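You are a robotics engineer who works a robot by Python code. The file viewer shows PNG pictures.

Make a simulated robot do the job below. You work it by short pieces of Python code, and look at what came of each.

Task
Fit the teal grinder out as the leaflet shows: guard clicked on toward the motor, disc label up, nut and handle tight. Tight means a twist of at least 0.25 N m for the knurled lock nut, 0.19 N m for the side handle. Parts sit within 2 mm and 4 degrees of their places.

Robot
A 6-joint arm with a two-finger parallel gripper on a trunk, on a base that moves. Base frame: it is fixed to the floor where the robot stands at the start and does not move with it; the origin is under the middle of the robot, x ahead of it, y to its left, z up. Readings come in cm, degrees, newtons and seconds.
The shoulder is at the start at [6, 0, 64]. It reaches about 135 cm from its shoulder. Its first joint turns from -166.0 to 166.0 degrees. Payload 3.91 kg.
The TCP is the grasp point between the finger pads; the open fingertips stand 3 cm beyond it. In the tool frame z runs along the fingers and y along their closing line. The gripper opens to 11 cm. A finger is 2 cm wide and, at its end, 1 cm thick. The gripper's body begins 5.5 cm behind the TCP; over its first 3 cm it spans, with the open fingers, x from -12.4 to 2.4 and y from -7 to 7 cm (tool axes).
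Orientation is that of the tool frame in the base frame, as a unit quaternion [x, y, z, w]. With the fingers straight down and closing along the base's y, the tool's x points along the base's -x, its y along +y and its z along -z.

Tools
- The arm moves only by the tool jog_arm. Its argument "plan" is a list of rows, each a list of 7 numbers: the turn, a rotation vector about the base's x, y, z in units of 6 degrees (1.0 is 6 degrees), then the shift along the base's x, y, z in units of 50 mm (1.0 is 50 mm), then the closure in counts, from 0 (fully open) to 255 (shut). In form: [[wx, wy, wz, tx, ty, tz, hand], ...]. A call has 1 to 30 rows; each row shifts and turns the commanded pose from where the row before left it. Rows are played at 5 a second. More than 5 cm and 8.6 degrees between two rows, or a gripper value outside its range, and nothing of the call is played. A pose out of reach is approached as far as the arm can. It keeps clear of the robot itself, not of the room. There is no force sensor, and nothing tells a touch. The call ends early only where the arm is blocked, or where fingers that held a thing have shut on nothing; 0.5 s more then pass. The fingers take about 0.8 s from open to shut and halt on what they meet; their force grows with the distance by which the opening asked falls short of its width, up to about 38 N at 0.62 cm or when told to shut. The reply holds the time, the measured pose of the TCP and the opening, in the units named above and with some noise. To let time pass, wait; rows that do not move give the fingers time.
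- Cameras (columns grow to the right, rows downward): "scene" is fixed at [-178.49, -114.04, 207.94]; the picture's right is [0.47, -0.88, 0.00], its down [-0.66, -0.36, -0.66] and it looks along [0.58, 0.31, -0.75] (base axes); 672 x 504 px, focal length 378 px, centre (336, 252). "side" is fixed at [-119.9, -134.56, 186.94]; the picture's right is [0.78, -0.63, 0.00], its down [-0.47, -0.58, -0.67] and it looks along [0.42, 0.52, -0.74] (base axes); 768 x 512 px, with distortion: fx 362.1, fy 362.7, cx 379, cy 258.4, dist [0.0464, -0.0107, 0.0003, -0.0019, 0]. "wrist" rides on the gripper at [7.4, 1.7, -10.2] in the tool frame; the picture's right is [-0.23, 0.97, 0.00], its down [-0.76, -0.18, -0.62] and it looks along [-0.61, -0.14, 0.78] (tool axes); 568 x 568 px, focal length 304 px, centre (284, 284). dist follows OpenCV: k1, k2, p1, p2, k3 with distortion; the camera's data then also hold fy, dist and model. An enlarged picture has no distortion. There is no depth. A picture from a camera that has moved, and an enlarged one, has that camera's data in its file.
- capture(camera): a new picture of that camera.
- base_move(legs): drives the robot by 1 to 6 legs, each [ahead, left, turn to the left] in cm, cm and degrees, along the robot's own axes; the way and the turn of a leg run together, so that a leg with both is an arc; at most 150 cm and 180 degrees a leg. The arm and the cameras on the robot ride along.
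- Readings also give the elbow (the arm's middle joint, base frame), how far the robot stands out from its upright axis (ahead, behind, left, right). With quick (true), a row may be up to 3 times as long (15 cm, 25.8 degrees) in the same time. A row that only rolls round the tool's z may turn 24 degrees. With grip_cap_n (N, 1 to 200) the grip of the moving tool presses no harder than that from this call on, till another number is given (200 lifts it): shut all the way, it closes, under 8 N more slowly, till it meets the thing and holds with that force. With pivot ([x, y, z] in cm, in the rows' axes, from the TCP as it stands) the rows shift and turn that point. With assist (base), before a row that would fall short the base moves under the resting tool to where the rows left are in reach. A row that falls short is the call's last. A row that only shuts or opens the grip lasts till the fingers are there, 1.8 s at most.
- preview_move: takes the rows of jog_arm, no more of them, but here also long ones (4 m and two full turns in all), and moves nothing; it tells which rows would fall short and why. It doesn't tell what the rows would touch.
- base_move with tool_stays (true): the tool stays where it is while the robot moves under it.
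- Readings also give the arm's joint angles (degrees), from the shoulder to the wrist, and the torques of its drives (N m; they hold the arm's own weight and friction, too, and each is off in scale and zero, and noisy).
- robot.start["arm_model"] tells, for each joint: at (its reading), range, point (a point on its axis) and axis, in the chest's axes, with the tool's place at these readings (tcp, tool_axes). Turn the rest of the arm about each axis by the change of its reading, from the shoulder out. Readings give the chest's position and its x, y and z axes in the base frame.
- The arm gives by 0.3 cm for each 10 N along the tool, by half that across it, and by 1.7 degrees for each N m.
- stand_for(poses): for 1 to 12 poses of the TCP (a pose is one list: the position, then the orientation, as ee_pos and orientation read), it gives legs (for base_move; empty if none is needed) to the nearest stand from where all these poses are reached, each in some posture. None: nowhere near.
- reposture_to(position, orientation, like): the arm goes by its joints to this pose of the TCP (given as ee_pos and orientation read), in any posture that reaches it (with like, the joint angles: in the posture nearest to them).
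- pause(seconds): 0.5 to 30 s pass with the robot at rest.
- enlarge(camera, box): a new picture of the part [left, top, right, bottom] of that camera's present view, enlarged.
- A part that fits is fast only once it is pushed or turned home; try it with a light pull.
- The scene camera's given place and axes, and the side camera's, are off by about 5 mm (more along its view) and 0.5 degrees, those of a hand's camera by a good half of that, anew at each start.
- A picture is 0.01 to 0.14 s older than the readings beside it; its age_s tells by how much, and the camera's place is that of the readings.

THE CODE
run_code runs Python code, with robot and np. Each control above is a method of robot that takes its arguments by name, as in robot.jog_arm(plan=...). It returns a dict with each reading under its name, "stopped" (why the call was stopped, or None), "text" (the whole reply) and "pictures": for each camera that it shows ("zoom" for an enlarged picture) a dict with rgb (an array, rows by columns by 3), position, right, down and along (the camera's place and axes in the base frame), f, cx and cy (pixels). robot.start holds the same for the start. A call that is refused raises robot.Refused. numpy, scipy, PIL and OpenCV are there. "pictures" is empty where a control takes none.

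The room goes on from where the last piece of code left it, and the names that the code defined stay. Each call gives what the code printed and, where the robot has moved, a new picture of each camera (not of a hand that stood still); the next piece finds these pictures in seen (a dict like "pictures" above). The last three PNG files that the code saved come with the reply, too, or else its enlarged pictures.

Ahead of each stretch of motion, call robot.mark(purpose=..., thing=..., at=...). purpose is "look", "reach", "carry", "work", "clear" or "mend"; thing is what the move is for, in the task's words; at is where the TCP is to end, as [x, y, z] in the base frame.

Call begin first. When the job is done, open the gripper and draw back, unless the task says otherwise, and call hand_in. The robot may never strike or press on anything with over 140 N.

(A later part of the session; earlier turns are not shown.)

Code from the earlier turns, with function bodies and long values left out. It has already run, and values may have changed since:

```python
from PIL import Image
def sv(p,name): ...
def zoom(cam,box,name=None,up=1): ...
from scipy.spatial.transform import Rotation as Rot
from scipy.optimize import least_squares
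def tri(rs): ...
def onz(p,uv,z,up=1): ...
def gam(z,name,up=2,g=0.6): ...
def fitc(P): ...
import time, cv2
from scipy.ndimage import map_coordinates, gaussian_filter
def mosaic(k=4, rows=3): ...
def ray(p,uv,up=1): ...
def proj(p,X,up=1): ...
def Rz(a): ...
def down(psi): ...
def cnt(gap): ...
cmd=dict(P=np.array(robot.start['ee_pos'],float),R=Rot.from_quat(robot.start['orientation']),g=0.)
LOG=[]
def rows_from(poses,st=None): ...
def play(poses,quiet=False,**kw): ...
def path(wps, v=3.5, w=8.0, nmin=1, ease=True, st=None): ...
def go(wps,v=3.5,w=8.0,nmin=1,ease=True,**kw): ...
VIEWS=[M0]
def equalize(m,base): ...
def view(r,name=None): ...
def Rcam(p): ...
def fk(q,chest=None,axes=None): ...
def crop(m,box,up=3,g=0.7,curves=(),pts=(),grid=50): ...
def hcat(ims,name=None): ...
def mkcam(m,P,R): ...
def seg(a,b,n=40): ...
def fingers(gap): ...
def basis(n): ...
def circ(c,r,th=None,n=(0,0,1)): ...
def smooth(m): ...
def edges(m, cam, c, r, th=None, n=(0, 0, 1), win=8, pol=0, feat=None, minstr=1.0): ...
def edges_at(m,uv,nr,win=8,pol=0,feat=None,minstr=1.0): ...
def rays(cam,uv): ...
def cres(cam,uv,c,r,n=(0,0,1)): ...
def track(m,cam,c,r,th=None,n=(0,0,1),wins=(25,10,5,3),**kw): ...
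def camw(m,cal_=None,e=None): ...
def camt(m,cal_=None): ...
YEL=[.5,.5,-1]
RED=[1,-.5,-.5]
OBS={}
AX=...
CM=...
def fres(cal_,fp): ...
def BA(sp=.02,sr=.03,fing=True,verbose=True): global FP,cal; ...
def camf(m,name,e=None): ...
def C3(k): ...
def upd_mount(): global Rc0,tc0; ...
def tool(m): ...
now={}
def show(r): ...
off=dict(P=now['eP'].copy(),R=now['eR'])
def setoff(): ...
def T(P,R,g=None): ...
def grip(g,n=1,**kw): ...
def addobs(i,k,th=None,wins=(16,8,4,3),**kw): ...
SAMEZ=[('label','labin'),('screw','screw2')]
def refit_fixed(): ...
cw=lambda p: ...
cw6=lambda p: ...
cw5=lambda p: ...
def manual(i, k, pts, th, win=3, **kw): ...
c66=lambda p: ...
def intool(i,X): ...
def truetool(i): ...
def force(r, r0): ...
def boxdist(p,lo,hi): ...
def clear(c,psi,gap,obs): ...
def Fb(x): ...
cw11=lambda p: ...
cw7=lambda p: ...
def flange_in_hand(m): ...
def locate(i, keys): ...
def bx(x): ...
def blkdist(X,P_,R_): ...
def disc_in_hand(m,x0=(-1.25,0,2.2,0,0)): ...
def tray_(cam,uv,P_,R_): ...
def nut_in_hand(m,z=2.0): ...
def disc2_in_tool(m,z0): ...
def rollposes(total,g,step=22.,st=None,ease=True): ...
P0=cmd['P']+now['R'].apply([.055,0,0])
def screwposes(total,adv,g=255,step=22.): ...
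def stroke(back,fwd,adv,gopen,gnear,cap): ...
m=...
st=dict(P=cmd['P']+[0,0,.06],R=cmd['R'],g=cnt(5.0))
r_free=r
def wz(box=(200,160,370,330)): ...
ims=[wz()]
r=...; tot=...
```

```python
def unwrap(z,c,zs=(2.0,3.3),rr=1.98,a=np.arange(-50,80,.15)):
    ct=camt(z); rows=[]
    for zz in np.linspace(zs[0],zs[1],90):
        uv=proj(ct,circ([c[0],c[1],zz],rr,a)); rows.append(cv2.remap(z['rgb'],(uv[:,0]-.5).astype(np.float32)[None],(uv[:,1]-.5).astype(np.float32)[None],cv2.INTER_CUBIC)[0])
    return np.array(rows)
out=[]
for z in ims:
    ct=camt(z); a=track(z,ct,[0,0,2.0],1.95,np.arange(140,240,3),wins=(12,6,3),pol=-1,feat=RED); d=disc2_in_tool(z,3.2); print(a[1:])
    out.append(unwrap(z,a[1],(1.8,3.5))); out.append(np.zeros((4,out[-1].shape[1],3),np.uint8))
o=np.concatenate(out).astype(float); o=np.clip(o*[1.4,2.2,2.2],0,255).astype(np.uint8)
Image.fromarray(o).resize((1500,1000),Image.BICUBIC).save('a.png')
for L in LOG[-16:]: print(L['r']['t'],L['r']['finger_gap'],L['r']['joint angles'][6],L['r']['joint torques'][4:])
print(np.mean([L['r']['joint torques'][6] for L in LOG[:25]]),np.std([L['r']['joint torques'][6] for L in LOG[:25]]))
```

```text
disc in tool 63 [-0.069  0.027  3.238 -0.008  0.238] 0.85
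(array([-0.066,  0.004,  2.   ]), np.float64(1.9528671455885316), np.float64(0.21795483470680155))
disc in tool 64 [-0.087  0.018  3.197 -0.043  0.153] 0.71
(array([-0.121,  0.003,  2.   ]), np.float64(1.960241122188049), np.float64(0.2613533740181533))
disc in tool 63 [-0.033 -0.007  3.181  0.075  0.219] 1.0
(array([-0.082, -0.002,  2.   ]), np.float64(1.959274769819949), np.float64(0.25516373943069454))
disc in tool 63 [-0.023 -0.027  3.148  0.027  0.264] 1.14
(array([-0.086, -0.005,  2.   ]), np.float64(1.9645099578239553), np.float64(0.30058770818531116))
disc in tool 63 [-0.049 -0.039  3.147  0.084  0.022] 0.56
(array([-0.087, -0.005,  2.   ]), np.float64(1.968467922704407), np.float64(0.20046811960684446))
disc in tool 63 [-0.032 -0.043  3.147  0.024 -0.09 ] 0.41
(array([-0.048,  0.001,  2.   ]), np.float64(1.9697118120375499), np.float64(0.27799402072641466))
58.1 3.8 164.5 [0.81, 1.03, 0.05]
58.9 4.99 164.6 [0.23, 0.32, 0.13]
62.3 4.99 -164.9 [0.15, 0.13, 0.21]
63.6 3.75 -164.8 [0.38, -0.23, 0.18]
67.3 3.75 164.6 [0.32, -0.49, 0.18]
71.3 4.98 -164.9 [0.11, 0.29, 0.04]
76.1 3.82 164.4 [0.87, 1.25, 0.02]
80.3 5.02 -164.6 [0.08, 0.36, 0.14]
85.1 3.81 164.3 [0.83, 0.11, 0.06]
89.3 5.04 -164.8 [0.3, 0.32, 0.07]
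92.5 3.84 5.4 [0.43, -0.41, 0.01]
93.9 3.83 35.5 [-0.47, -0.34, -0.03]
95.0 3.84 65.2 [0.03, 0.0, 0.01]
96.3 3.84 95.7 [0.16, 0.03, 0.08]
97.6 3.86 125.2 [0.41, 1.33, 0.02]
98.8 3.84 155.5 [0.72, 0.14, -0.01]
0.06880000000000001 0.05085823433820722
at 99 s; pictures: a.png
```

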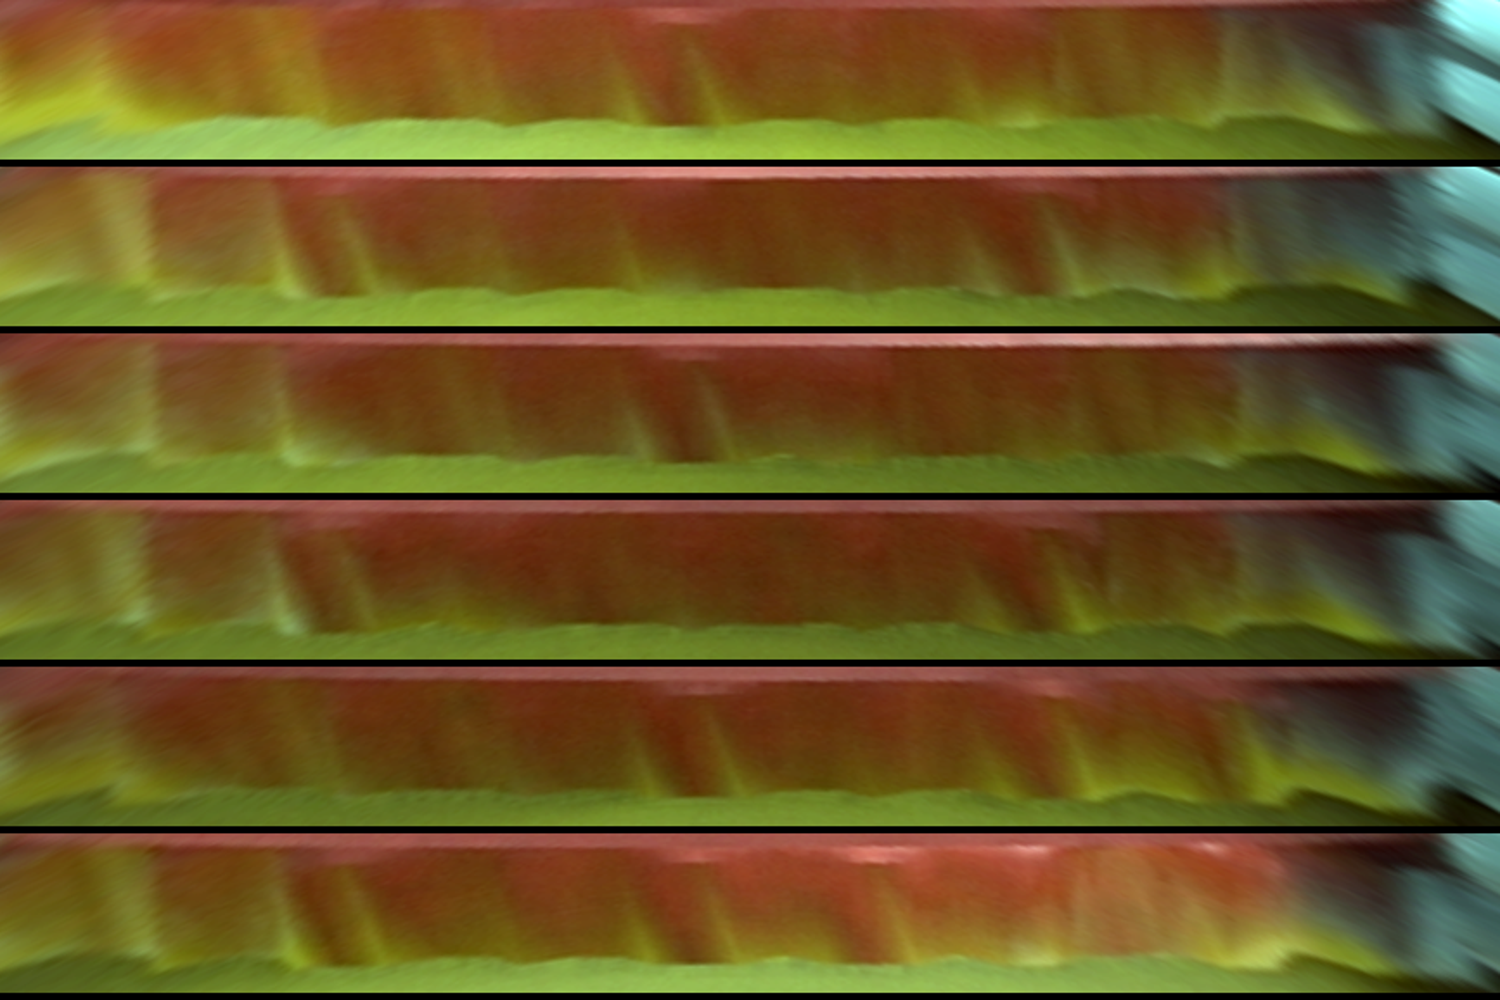

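```python
r=play([(cmd['P']+[0,0,.03],cmd['R'],255),(cmd['P']+[0,0,.03],cmd['R'],255)],grip_cap_n=200); tot=0; ims=[wz()]
while r['joint torques'][6]-.07<.5 and tot<4 and not r['stopped']:
    r=play(rollposes(.7,255,step=.4)); tot+=.7; ims.append(wz())
print(tot)
m=view(r); d2=disc2_in_tool(m,3.2)
crop(m,(950,780,1330,1160),2.6).save('a.png')
```

```text
t 99.3 pos [40.08, -55.13, 96.92] camP [ 40.087 -55.168  96.922] err [-0.212  0.046  0.002] rot err [0.227 0.274 0.106] gap 3.79 stopped None
   q [58.2, 5.0, 0.0, 94.9, -0.1, 79.8, 155.6] tau [-1.3, -25.45, -0.76, -22.44, 1.0, 0.0, -0.12]
t 100.1 pos [40.09, -55.14, 96.92] camP [ 40.032 -55.145  96.909] err [-0.268  0.07  -0.011] rot err [0.288 0.388 0.665] gap 3.79 stopped None
   q [58.2, 5.1, 0.0, 94.9, -0.2, 79.9, 155.8] tau [-1.2, -25.24, -0.39, -22.03, 0.75, -0.41, 0.33]
t 100.7 pos [40.09, -55.14, 96.92] camP [ 40.068 -55.197  96.826] err [-0.231  0.018 -0.094] rot err [0.118 0.407 0.957] gap 3.79 stopped None
   q [58.2, 5.0, 0.0, 94.9, -0.1, 79.8, 156.2] tau [0.1, -26.72, -0.73, -21.44, 0.84, -0.13, 0.31]
t 101.1 pos [40.1, -55.14, 96.92] camP [ 40.139 -55.193  97.051] err [-0.161  0.022  0.131] rot err [0.139 0.367 1.209] gap 3.8 stopped None
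   q [58.2, 5.1, 0.0, 94.9, -0.2, 79.9, 156.5] tau [-0.91, -25.71, 0.38, -22.68, 0.78, -0.08, 0.38]
t 102.1 pos [40.11, -55.15, 96.93] camP [ 40.173 -55.21   97.062] err [-0.127  0.005  0.142] rot err [0.223 0.206 0.931] gap 3.79 stopped None
   q [58.3, 5.0, 0.0, 94.9, 0.0, 79.8, 157.5] tau [-1.22, -26.73, -0.54, -22.57, 0.68, -0.1, 0.31]
t 102.7 pos [40.12, -55.16, 96.93] camP [ 40.193 -55.278  96.995] err [-0.106 -0.063  0.075] rot err [0.279 0.314 1.412] gap 3.79 stopped None
   q [58.2, 5.0, 0.0, 94.9, -0.1, 79.9, 157.8] tau [-0.78, -27.09, -0.16, -20.45, 1.14, 0.94, 0.55]
t 103.3 pos [40.13, -55.16, 96.93] camP [ 40.182 -55.19   96.889] err [-0.117  0.025 -0.031] rot err [0.26  0.253 1.526] gap 3.79 stopped None
   q [58.2, 5.1, 0.0, 94.8, -0.1, 79.9, 158.5] tau [-0.75, -25.34, -0.31, -20.85, 0.79, 0.13, 0.45]
4.2
disc in tool 73 [-0.083 -0.039  3.151  0.019  0.051] 0.6
at 103 s; pictures: scene, wrist, side, a.png
```

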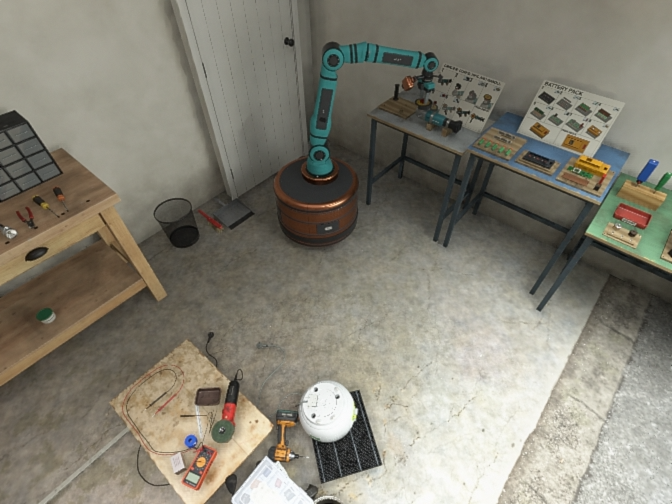

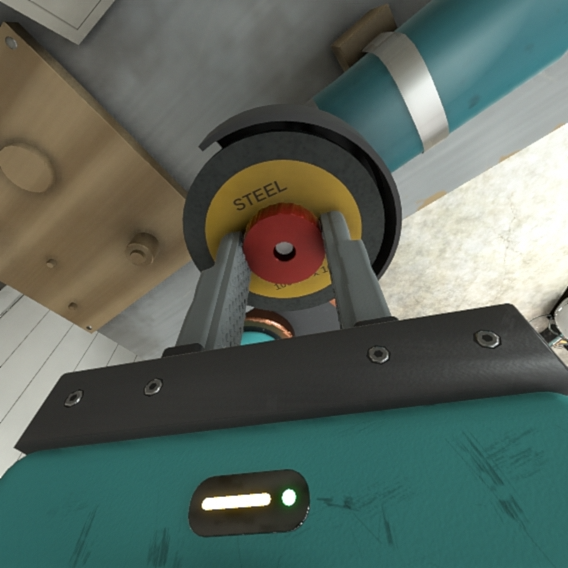

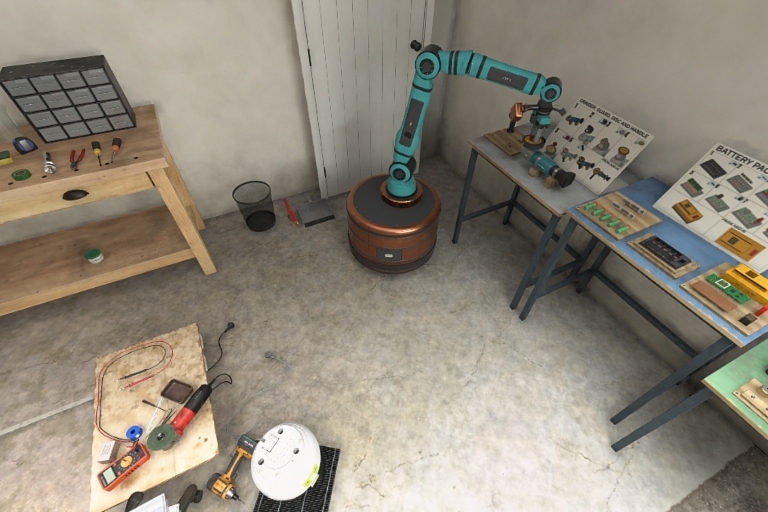

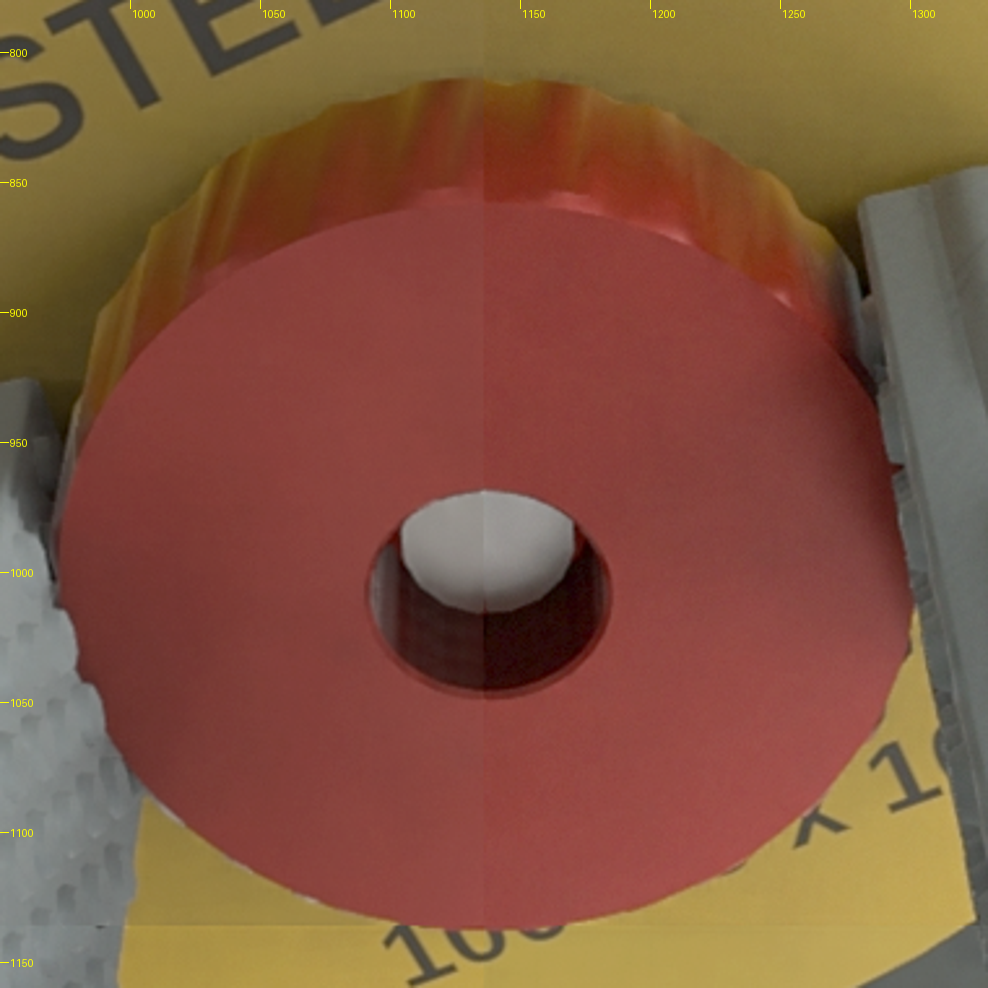

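```python
def knurl(z):
    ct=camt(z); a=track(z,ct,[-.08,0,1.95],1.95,np.arange(140,240,3),wins=(12,6,3),pol=-1,feat=RED); u=unwrap(z,a[1],(2.2,3.0),a=np.arange(-35,55,.15)).astype(float)[...,1]
    return u-gaussian_filter(u,(0,30))
def kshift(a,b):
    c=[np.sum(a[:,50:-50]*np.roll(b,-s,1)[:,50:-50]) for s in range(-45,46)]; return (np.argmax(c)-45)*.15
K=[knurl(z) for z in ims]; print([round(kshift(K[0],k),2) for k in K])
ct=camt(m); cwn=lambda p:np.array(p)/2.6+[950,780]
hole=cwn([(365,592),(490,699),(613,592),(489,490),(400,665),(578,667)]); tip=cwn([(401,540),(487,613),(574,540),(425,592),(550,592)])
s=least_squares(lambda x:np.r_[cres(ct,hole,[x[0],x[1],x[2]],x[3]),cres(ct,tip,[x[0],x[1],d2[2]-.71],.401)],[0,0,1.95,.55]); print(s.x,'nut top above disc',d2[2]-s.x[2],s.fun)
```

```text
[np.float64(0.0), np.float64(0.0), np.float64(-0.75), np.float64(-1.05), np.float64(-2.25), np.float64(-2.4), np.float64(-2.7)]
[-0.084  0.006  1.969  0.565] nut top above disc 1.1811794008644205 [ 0.015  0.124  0.357 -0.156 -0.618  0.244  0.721 -0.437  0.058  0.52   0.119]
at 103 s; pictures: none, as the robot has not moved
```

```python
r=play([(cmd['P'],cmd['R']*Rz(a),255) for a in (2,4.5,6.3,7.3,7.8)]); ims.append(wz())
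K=[knurl(z) for z in ims[-2:]]; 
c=[np.sum(K[0][:,80:-80]*np.roll(K[1],-s,1)[:,80:-80]) for s in range(-70,20)]; print('knurl shift',(np.argmax(c)-70)*.15)
h1=zoom('side',[501,108,525,136]); h2=zoom('scene',[387,81,407,103])
hcat([crop(h1,(250,60,520,450),3,g=.55),crop(h2,(190,20,480,490),2.5,g=.55)],'a.png')
```

```text
t 104.5 pos [40.13, -55.17, 96.92] camP [ 40.168 -55.171  96.973] err [-0.131  0.044  0.053] rot err [0.097 0.323 1.431] gap 3.79 stopped None
   q [58.2, 5.0, 0.0, 94.9, -0.1, 79.8, 166.3] tau [-0.97, -27.6, -1.23, -20.94, 0.77, 0.93, 0.56]
knurl shift -2.4
at 105 s; pictures: scene, wrist, side, a.png
```

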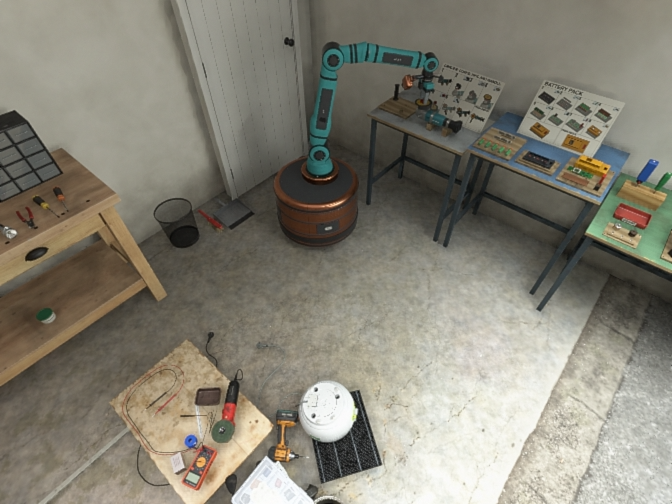

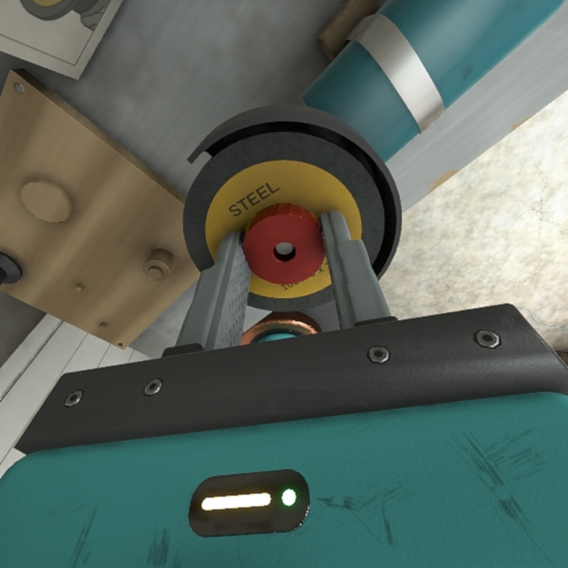

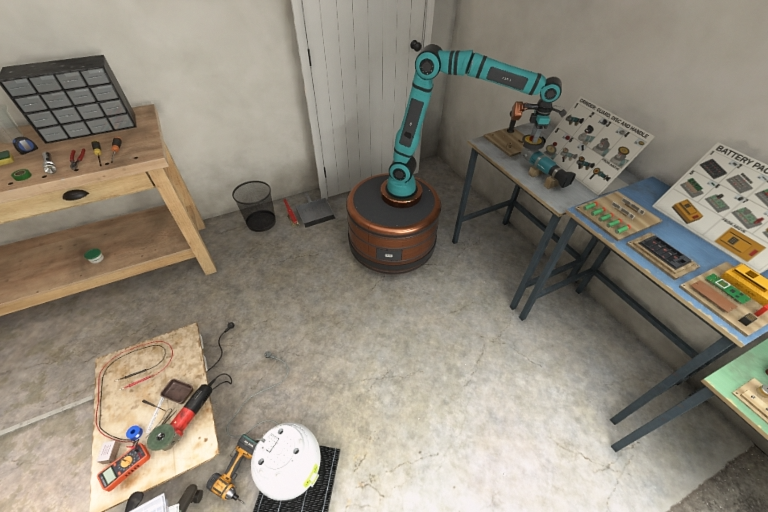

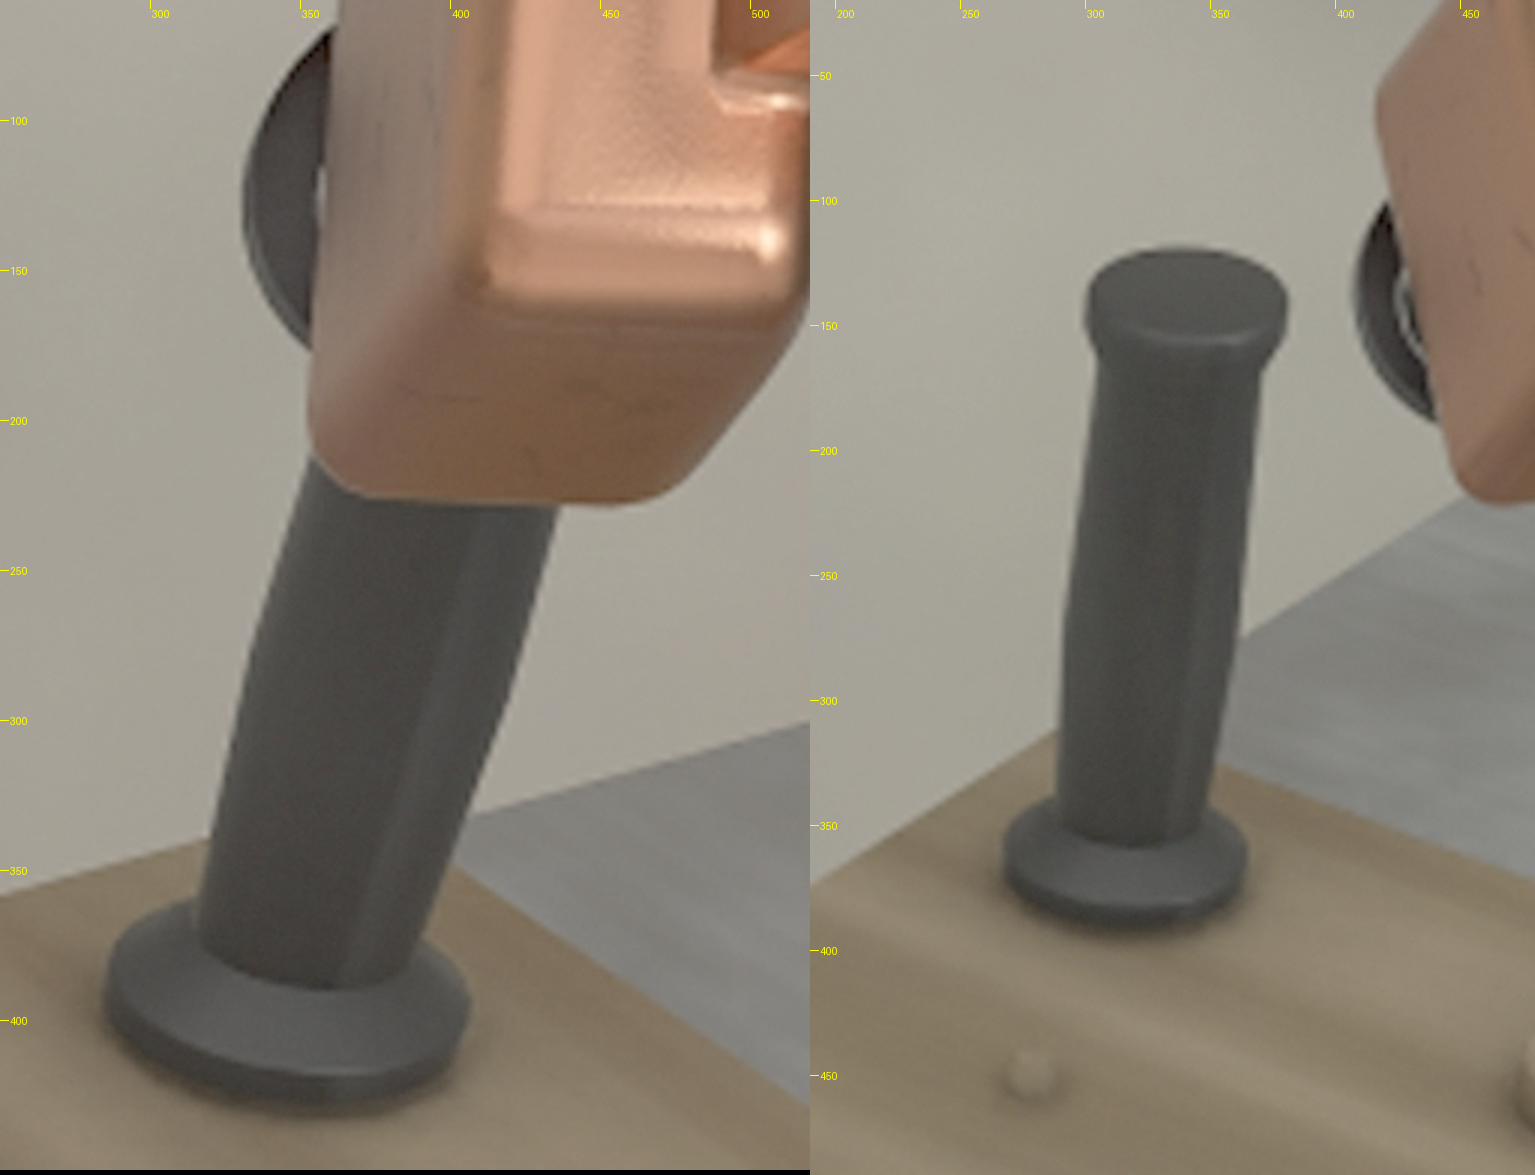

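```python
def ik(P,R,q0):
    idx=[0,1,3,4,5,6]
    def F(x):
        q=np.zeros(7); q[idx]=x; p,r_,_=fk(q); return np.r_[p-P,(r_*R.inv()).as_rotvec()*30]
    s=least_squares(F,np.array(q0,float)[idx]); q=np.zeros(7); q[idx]=s.x; return q
AXD=np.array([np.cos(np.radians(-12.5)),np.sin(np.radians(-12.5)),0]); LAT=np.array([-AXD[1],AXD[0],0]); HOLE=np.array([35.70,-55.44,87.0])
def side(roll): return Rot.from_matrix(np.c_[[0,0,-1],LAT,AXD])*Rz(roll)
print(np.linalg.det(np.c_[[0,0,-1],LAT,AXD]))
qh=ik(np.r_[AX['h'],87.3],down(0),[30,0,0,110,0,70,-30]); print(qh)
for d in (6.1,7.2,14):
    for q0 in ([85,0,0,120,70,70,0],[85,0,0,120,-70,70,0]):
        q=ik(HOLE-AXD*d,side(0),q0); print(d,q,[p for p,a in fk(q)[2]][3],[p for p,a in fk(q)[2]][5])
```

```text
0.9999999999999999
[ 29.928   4.081   0.    106.58   -0.004  69.34  -29.926]
6.1 [  85.705    3.498    0.     132.121  102.167   78.333 -136.86 ] [  6.613  -8.205 122.873] [  9.733 -49.673  87.003]
6.1 [ 85.692   3.505   0.    132.103 -77.825 -78.331  43.152] [  6.615  -8.213 122.872] [  9.731 -49.681  87.002]
7.2 [  86.924    3.231    0.     132.439  101.272   79.178 -136.736] [  6.423  -7.942 122.911] [  8.659 -49.435  87.003]
7.2 [ 86.911   3.239   0.    132.421 -78.72  -79.176  43.276] [  6.426  -7.95  122.91 ] [  8.657 -49.443  87.002]
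14 [  94.747    2.022    0.     133.861   95.578   84.605 -136.141] [  5.441  -6.686 123.066] [  2.02  -47.963  87.003]
14 [ 94.731   2.03    0.    133.844 -84.411 -84.602  43.871] [  5.443  -6.695 123.065] [  2.018 -47.971  87.002]
at 105 s; pictures: none, as the robot has not moved
```

```python
robot.mark(purpose='clear',thing='lock nut',at=[40.2,-55.2,99.5])
r=play([(cmd['P'],cmd['R'],cnt(4.9))]*2,quiet=True); print(r['finger_gap'],r['joint angles'],r['joint torques'])
Rh=down(14.5); Ph=np.r_[AX['h'],87.3]
robot.mark(purpose='reach',thing='side handle',at=[round(float(v),2) for v in Ph])
off.update(P=np.array([-.17,.14,.09]),R=Rot.from_rotvec(np.radians([.05,-.1,-.2])))
P1=cmd['P'].copy()
pp=path([(P1+[0,0,2.2],None,None),(P1+[1.5,2,3.8],None,None),(Ph-off['P']+[-2,-2.5,11.5],None,None),(Ph-off['P']+[0,0,8.2],None,None)],v=2.6)
n=len(pp); Rend=off['R'].inv()*Rh
tw=(cmd['R'].inv()*Rend).as_euler('ZYX',degrees=True)[0]; tw=tw-360 if tw>0 else tw; print(n,tw)
wt=np.r_[.15,.4,.8,np.ones(n-6),.75,.35,.15]; ang=np.cumsum(wt)/wt.sum()*tw; print(np.diff(np.r_[0,ang]))
ps=[(p,cmd['R']*Rz(a),g) for (p,_,g),a in zip(pp,ang)]; ps[-2]=(ps[-2][0],Rend*Rz(ang[-2]-tw),ps[-2][2]); ps[-1]=(ps[-1][0],Rend,ps[-1][2])
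try: r=play(ps)
except robot.Refused as e:
    print('refused',e); r=play(ps,quick=True)
m=view(r,'a.png'); i=len(VIEWS)-1
gam(zoom('side',[495,100,560,165]),'b.png',1.6,.7)
```

```text
4.88 [58.2, 5.0, 0.0, 94.8, -0.1, 80.0, 167.4] [0.87, -25.42, -0.47, -21.32, 0.03, 0.37, 0.13]
16 -240.6007890161212
[ -2.864  -7.638 -15.276 -19.095 -19.095 -19.095 -19.095 -19.095 -19.095 -19.095 -19.095 -19.095 -19.095 -14.321  -6.683  -2.864]
refused row 3 steps farther than a row can; nothing moved
t 109.1 pos [59.56, -30.75, 95.39] camP [ 59.493 -30.886  95.464] err [-0.114  0.018  0.054] rot err [-0.083 -0.078  0.213] gap 4.88 stopped None
   q [29.9, 2.3, 0.0, 99.7, -0.2, 77.9, -44.8] tau [0.7, -22.97, -0.78, -21.61, 0.33, 0.06, 0.18]
at 109 s; pictures: scene, wrist, side, a.png, b.png
```

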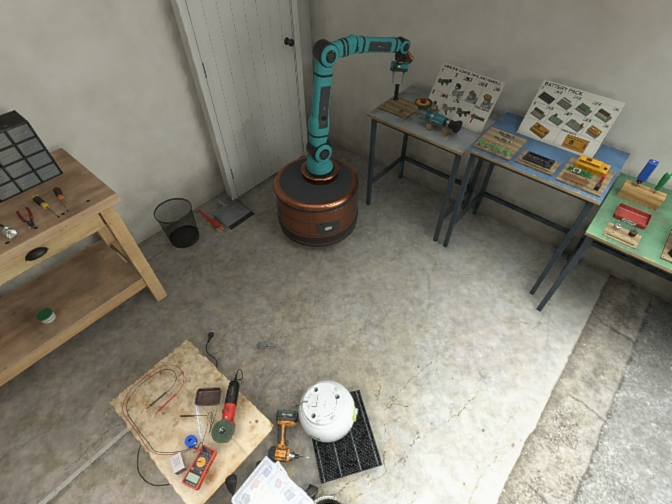

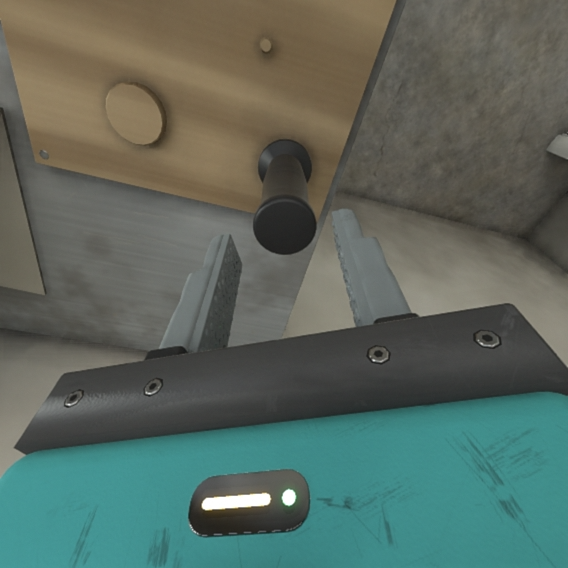

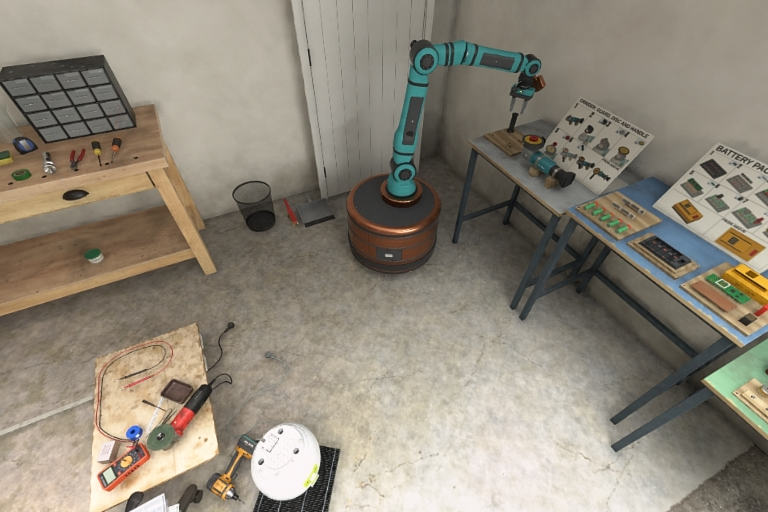

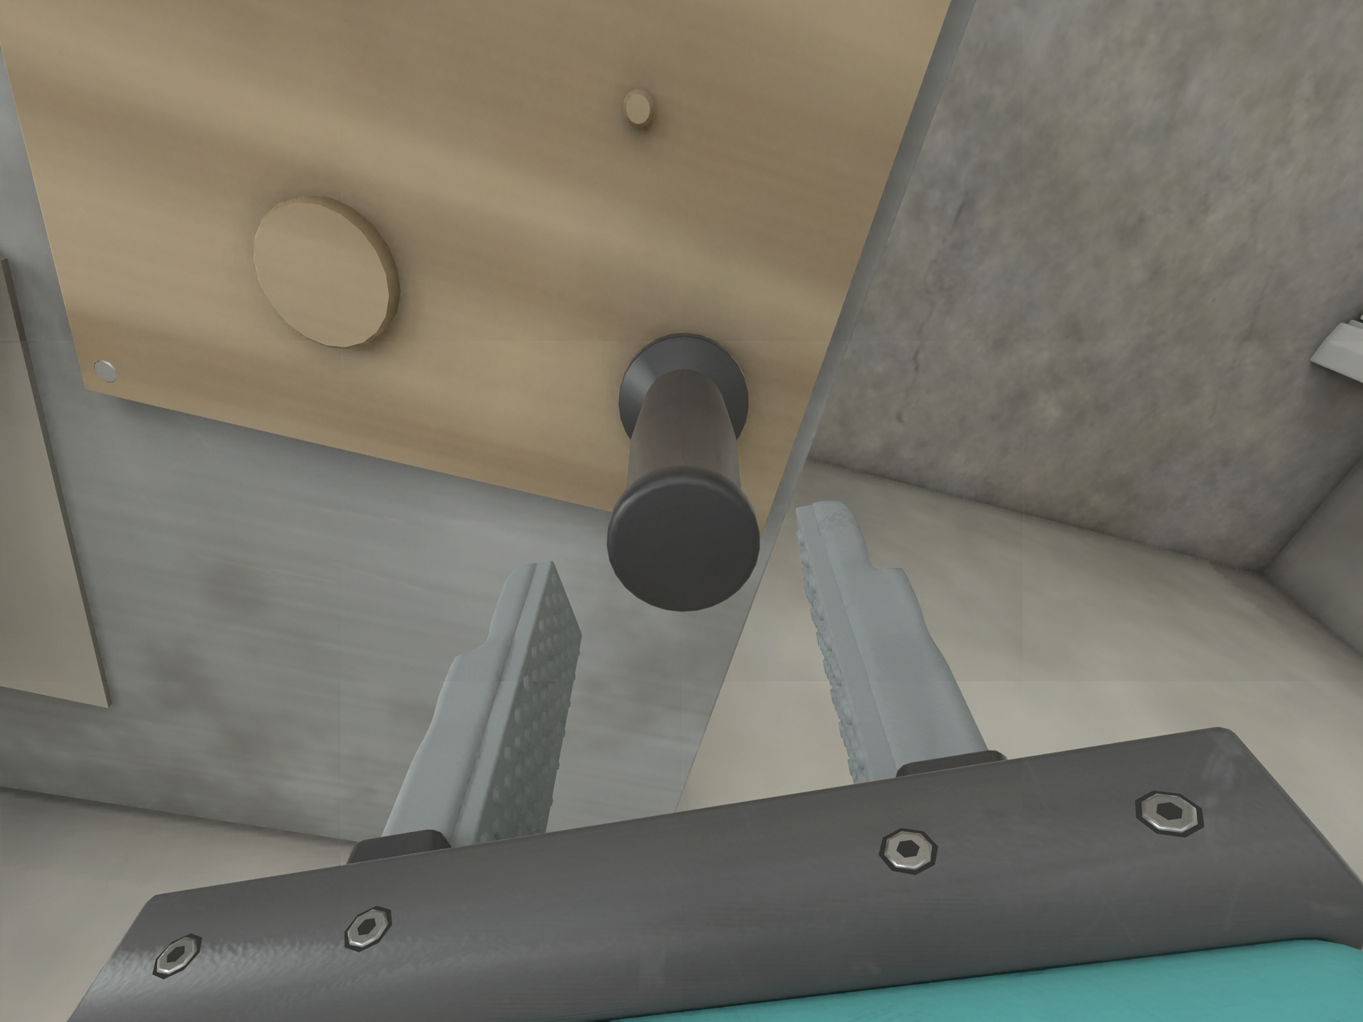

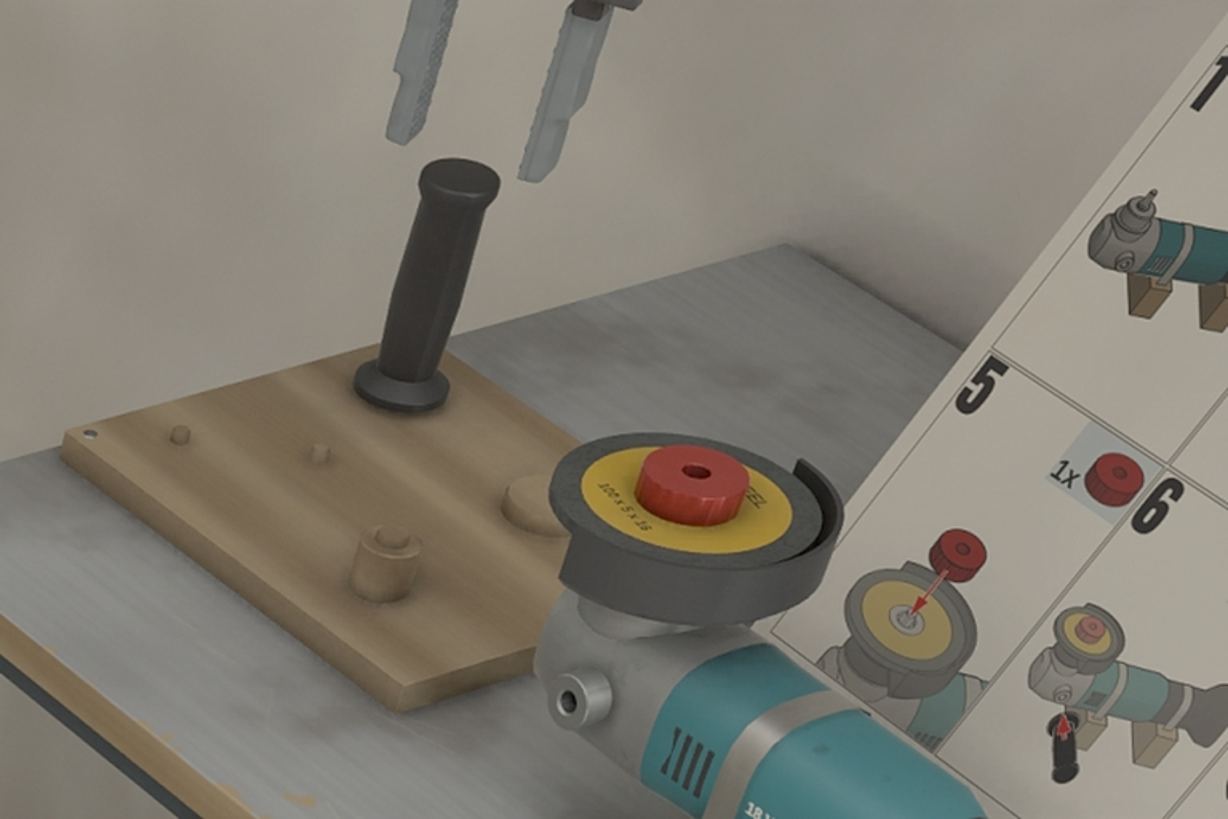

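```python
AX['hb']=np.array(AX['h']); CM['hbase']=['hb',81.23,2.2]; SAMEZ.append(('hbase','screw'))
for k in ('label2','labin2'): CM.pop(k,None)
AX.pop('disc2',None)
for j in (0,1,2,i):
    az=np.degrees(np.arctan2(*(VIEWS[j]['position']-C3('hbase'))[1::-1])); addobs(j,'hbase',az+np.arange(-60,(60 if j!=2 else 20),3)*(1 if j!=2 else -1),pol=1)
addobs(i,'htop',np.arange(-60,62,3),pol=1); addobs(i,'screw2',pol=1,feat=YEL,wins=(10,6,3))
for k in [k for k in OBS if k[0] in('label','labin') and k[1]>14]: OBS.pop(k)
BA(.06,.08)
print(intool(i,C3('htop')),intool(i,C3('hbase')))
P,R=truetool(i); print(P,(R*Rh.inv()).as_rotvec(degrees=True),P-cmd['P'])
```

```text
hbase 0 40 [ 59.535 -30.874  81.23 ] 2.093 0.06
hbase 1 40 [ 59.494 -30.761  81.23 ] 2.079 0.43
hbase 2 27 [ 59.534 -30.612  81.23 ] 2.103 0.08
hbase 30 37 [ 59.464 -30.852  81.23 ] 2.049 0.58
htop 30 41 [ 59.472 -30.853  91.315] 1.665 0.15
screw2 30 90 [ 59.114 -49.417  81.228] 0.338 0.3
cost 158.96373048116794 cal [ 0.008 -0.197 -0.143 -0.097 -0.068  0.111] sd [0.015 0.037 0.075 0.038 0.047 0.048] fp [ 0.972  0.05   3.     2.36  -6.364  2.491  4.546]
  res nut 3 0.75
  res hbase 30 0.73
label [ 45.491 -40.517] [83.924  3.909] sd [0.031 0.025] [0.082 0.004]
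labin [ 45.491 -40.517] [83.925  1.506] sd [0.031 0.025] [0.082 0.002]
nut [ 51.953 -32.208] [82.42   1.959] sd [0.033 0.025] [0.083 0.005]
fl [ 50.84  -27.263] [81.979  1.597] sd [0.034 0.026] [0.084 0.006]
flh [ 50.84  -27.263] [82.344  0.498] sd [0.034 0.026] [0.083 0.004]
screw [ 45.766 -24.48 ] [81.225  0.334] sd [0.035 0.028] [0.083 0.001]
screw2 [ 59.086 -49.379] [81.225  0.338] sd [0.038 0.029] [0.083 0.001]
wall [ 56.075 -41.33 ] [85.001  5.707] sd [0.035 0.026] [0.084 0.011]
htop [ 59.445 -30.804] [91.303  1.678] sd [0.038 0.027] [0.083 0.01 ]
ctop [ 40.174 -55.245] [92.13   1.948] sd [0.036 0.032] [0.083 0.005]
sh [ 40.174 -55.245] [90.333  2.621] sd [0.036 0.032] [0.092 0.01 ]
stop [ 40.174 -55.245] [94.537  0.401] sd [0.036 0.032] [0.082 0.002]
step [ 40.174 -55.245] [92.536  0.819] sd [0.036 0.032] [0.084 0.004]
hbase [ 59.435 -30.802] [81.369  2.068] sd [0.037 0.027] [0.084 0.009]
b1 [ 34.678 -61.396  80.03 ] [0.056 0.149 0.518]
b2 [ 32.367 -71.829  79.97 ] [0.056 0.221 0.344]
b3 [ 34.023 -64.473  84.088] [0.049 0.143 0.311]
b4 [ 31.696 -74.99   84.576] [0.057 0.2   0.229]
view 0 [ 0.003 -0.063 -0.011  0.001 -0.057  0.035]
view 1 [-0.036  0.013 -0.045 -0.007  0.005  0.038]
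view 2 [-0.103  0.052 -0.001  0.031  0.065  0.071]
view 3 [-0.037 -0.053 -0.034  0.018  0.098  0.013]
view 4 [ 0.034  0.057  0.028 -0.026 -0.098 -0.038]
view 5 [ 0.046  0.001  0.077  0.001 -0.032  0.02 ]
view 6 [-0.006  0.013  0.006 -0.03  -0.056 -0.007]
view 7 [-0.047  0.003 -0.008 -0.059 -0.049 -0.02 ]
view 8 [-0.046  0.001 -0.009 -0.052 -0.05  -0.015]
view 9 [ 0.    -0.005  0.055  0.033 -0.019 -0.021]
view 10 [-0.033  0.051  0.047  0.023  0.045 -0.036]
view 11 [-0.01  -0.061 -0.054  0.    -0.007  0.008]
view 12 [ 0.148 -0.008 -0.091  0.03   0.017  0.047]
view 13 [ 0.024  0.038  0.079  0.008  0.015 -0.062]
view 14 [-0.051 -0.064 -0.055  0.019 -0.032 -0.011]
view 20 [-0.015 -0.055  0.003  0.022 -0.009 -0.002]
view 30 [ 0.063  0.002 -0.016 -0.039  0.019 -0.007]
[0.038 0.034 4.18 ] [ 0.045  0.06  14.113]
[ 59.49  -30.818  95.483] [-0.122 -0.016  0.43 ] [-0.118  0.085  0.073]
at 109 s; pictures: none, as the robot has not moved
```

```python
off.update(P=P-cmd['P'],R=R*cmd['R'].inv()); Ph=np.r_[AX['h'],87.3]
r=go([T(Ph,Rh,cnt(4.5))],v=2.4)
def handle_in_hand(m,zb,quiet=False):
    ct=camt(m); a=track(m,ct,[0,0,zb],CM['hbase'][2],np.arange(-40,70,2),wins=(20,8,3),pol=1)
    s=least_squares(lambda x:cres(ct,a[0],[x[0],x[1],zb],CM['hbase'][2]),[0,0]); print('flange of handle',len(a[0]),s.x,round(s.fun.std(),2),'free r',a[1],round(a[2],3)); return a[0],s.x
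m=view(r); zb=(now['P'][2]+r['ee_pos'][2])/2-CM['hbase'][1]; print(zb); uv,hx=handle_in_hand(m,zb)
crop(m,(700,500,1600,1500),1.0,curves=[uv,proj(camt(m),circ([*hx,zb-9.93],1.68))]).save('a.png')
```

```text
t 110.8 pos [59.64, -30.85, 87.39] camP [ 59.492 -30.76   87.327] err [-0.071  0.129  0.1  ] rot err [ 0.23  -0.175  0.103] gap 4.57 stopped None
   q [30.1, 3.8, 0.0, 106.6, 0.4, 69.5, -44.6] tau [-0.13, -24.26, -0.88, -21.08, 0.12, -0.22, 0.0]
5.989236391416583
flange of handle 52 [0.066 0.022] 0.61 free r [0.011 0.01  5.989] 2.117
at 111 s; pictures: scene, wrist, side, a.png
```

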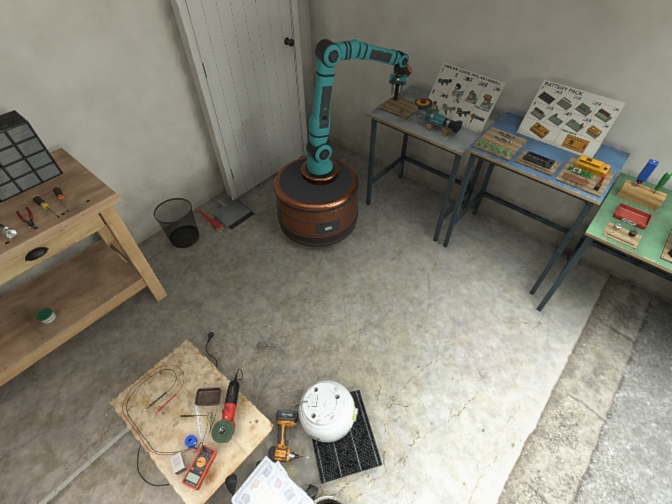

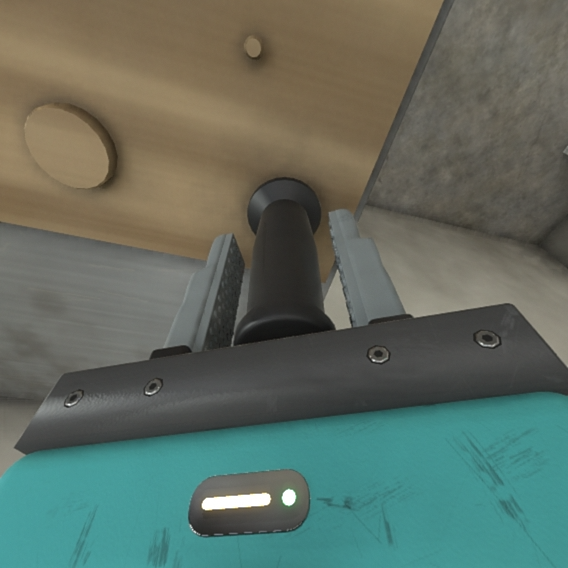

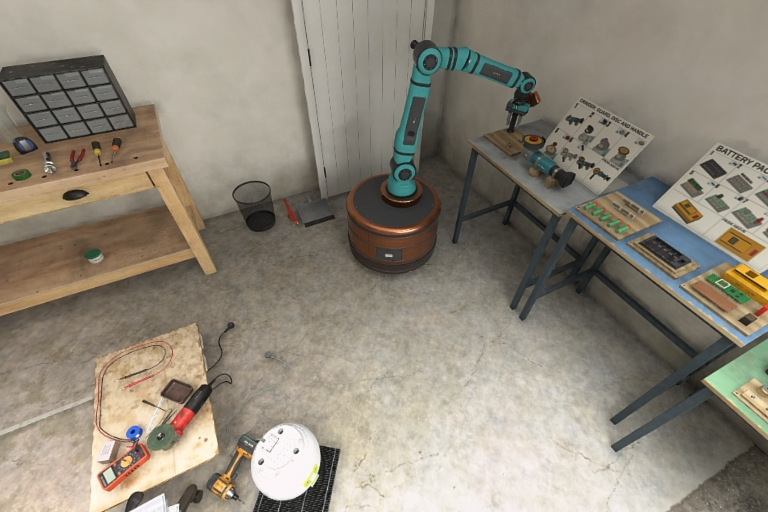

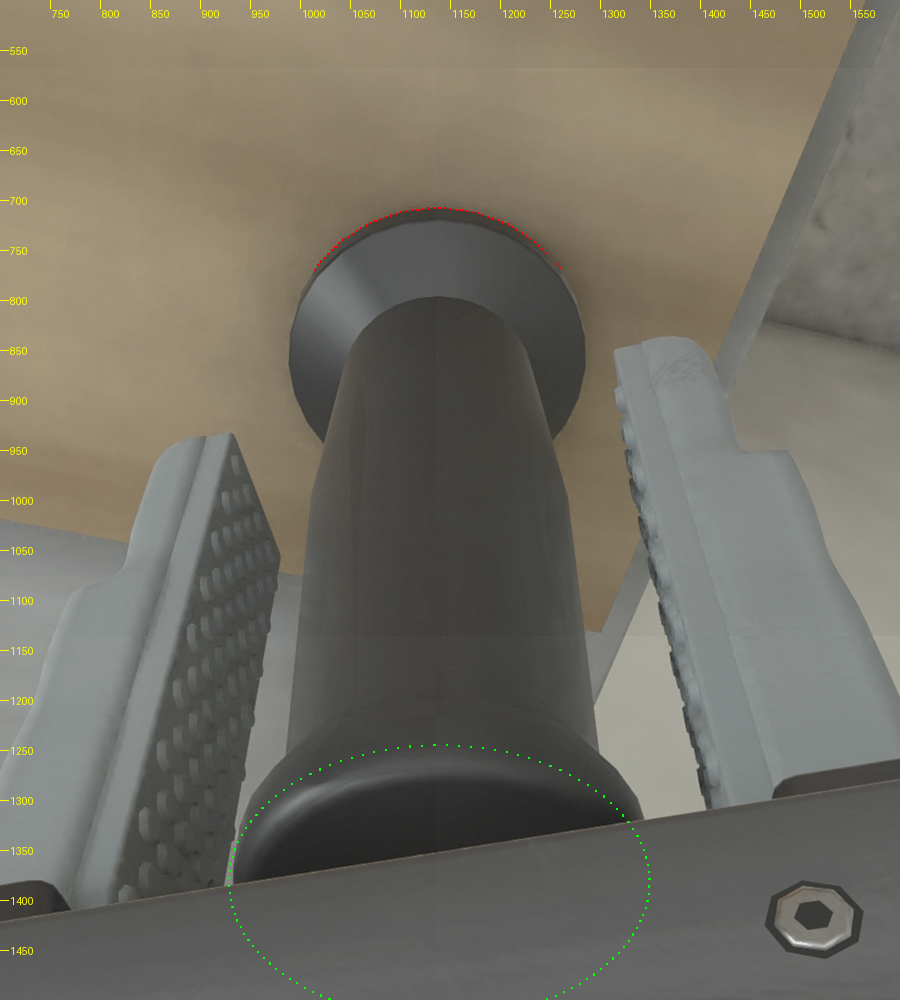

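```python
Mh0=m; r=grip(255); r_free=r
z0=wz((190,150,390,350))
robot.mark(purpose='carry',thing='side handle',at=[round(float(v),2) for v in HOLE-AXD*7])
r=go([(cmd['P']+[0,0,3.2],None,None)],v=1.1)
m=view(r); uv,hx=handle_in_hand(m,zb)
hcat([crop(m,(700,500,1600,1500),.9,curves=[uv]),gam(z0,'t.png',1.3,.7)],'a.png')
hs=zoom('side',[502,110,526,134]); hc=zoom('scene',[386,80,408,102])
hcat([crop(hs,(220,100,560,512),2.3,g=.6),crop(hc,(170,92,510,504),2.3,g=.6)],'t.png')
```

```text
t 111.7 pos [59.6, -30.82, 87.38] camP [ 59.459 -30.724  87.324] err [-0.104  0.165  0.097] rot err [ 0.211 -0.144  0.111] gap 3.12 stopped None
   q [30.0, 3.8, 0.0, 106.6, 0.3, 69.5, -44.5] tau [0.37, -24.11, -0.02, -20.32, 0.39, 0.23, 0.09]
t 113.2 pos [59.61, -30.79, 90.5] camP [ 59.564 -30.876  90.439] err [0.001 0.013 0.012] rot err [ 0.258 -0.166  0.173] gap 3.12 stopped None
   q [30.1, 3.1, 0.0, 104.0, 0.4, 72.9, -44.6] tau [1.24, -25.09, -0.37, -21.63, 0.23, 0.02, -0.02]
flange of handle 55 [0.038 0.036] 0.59 free r [-0.014  0.023  5.989] 2.114
at 113 s; pictures: scene, wrist, side, a.png, t.png
```

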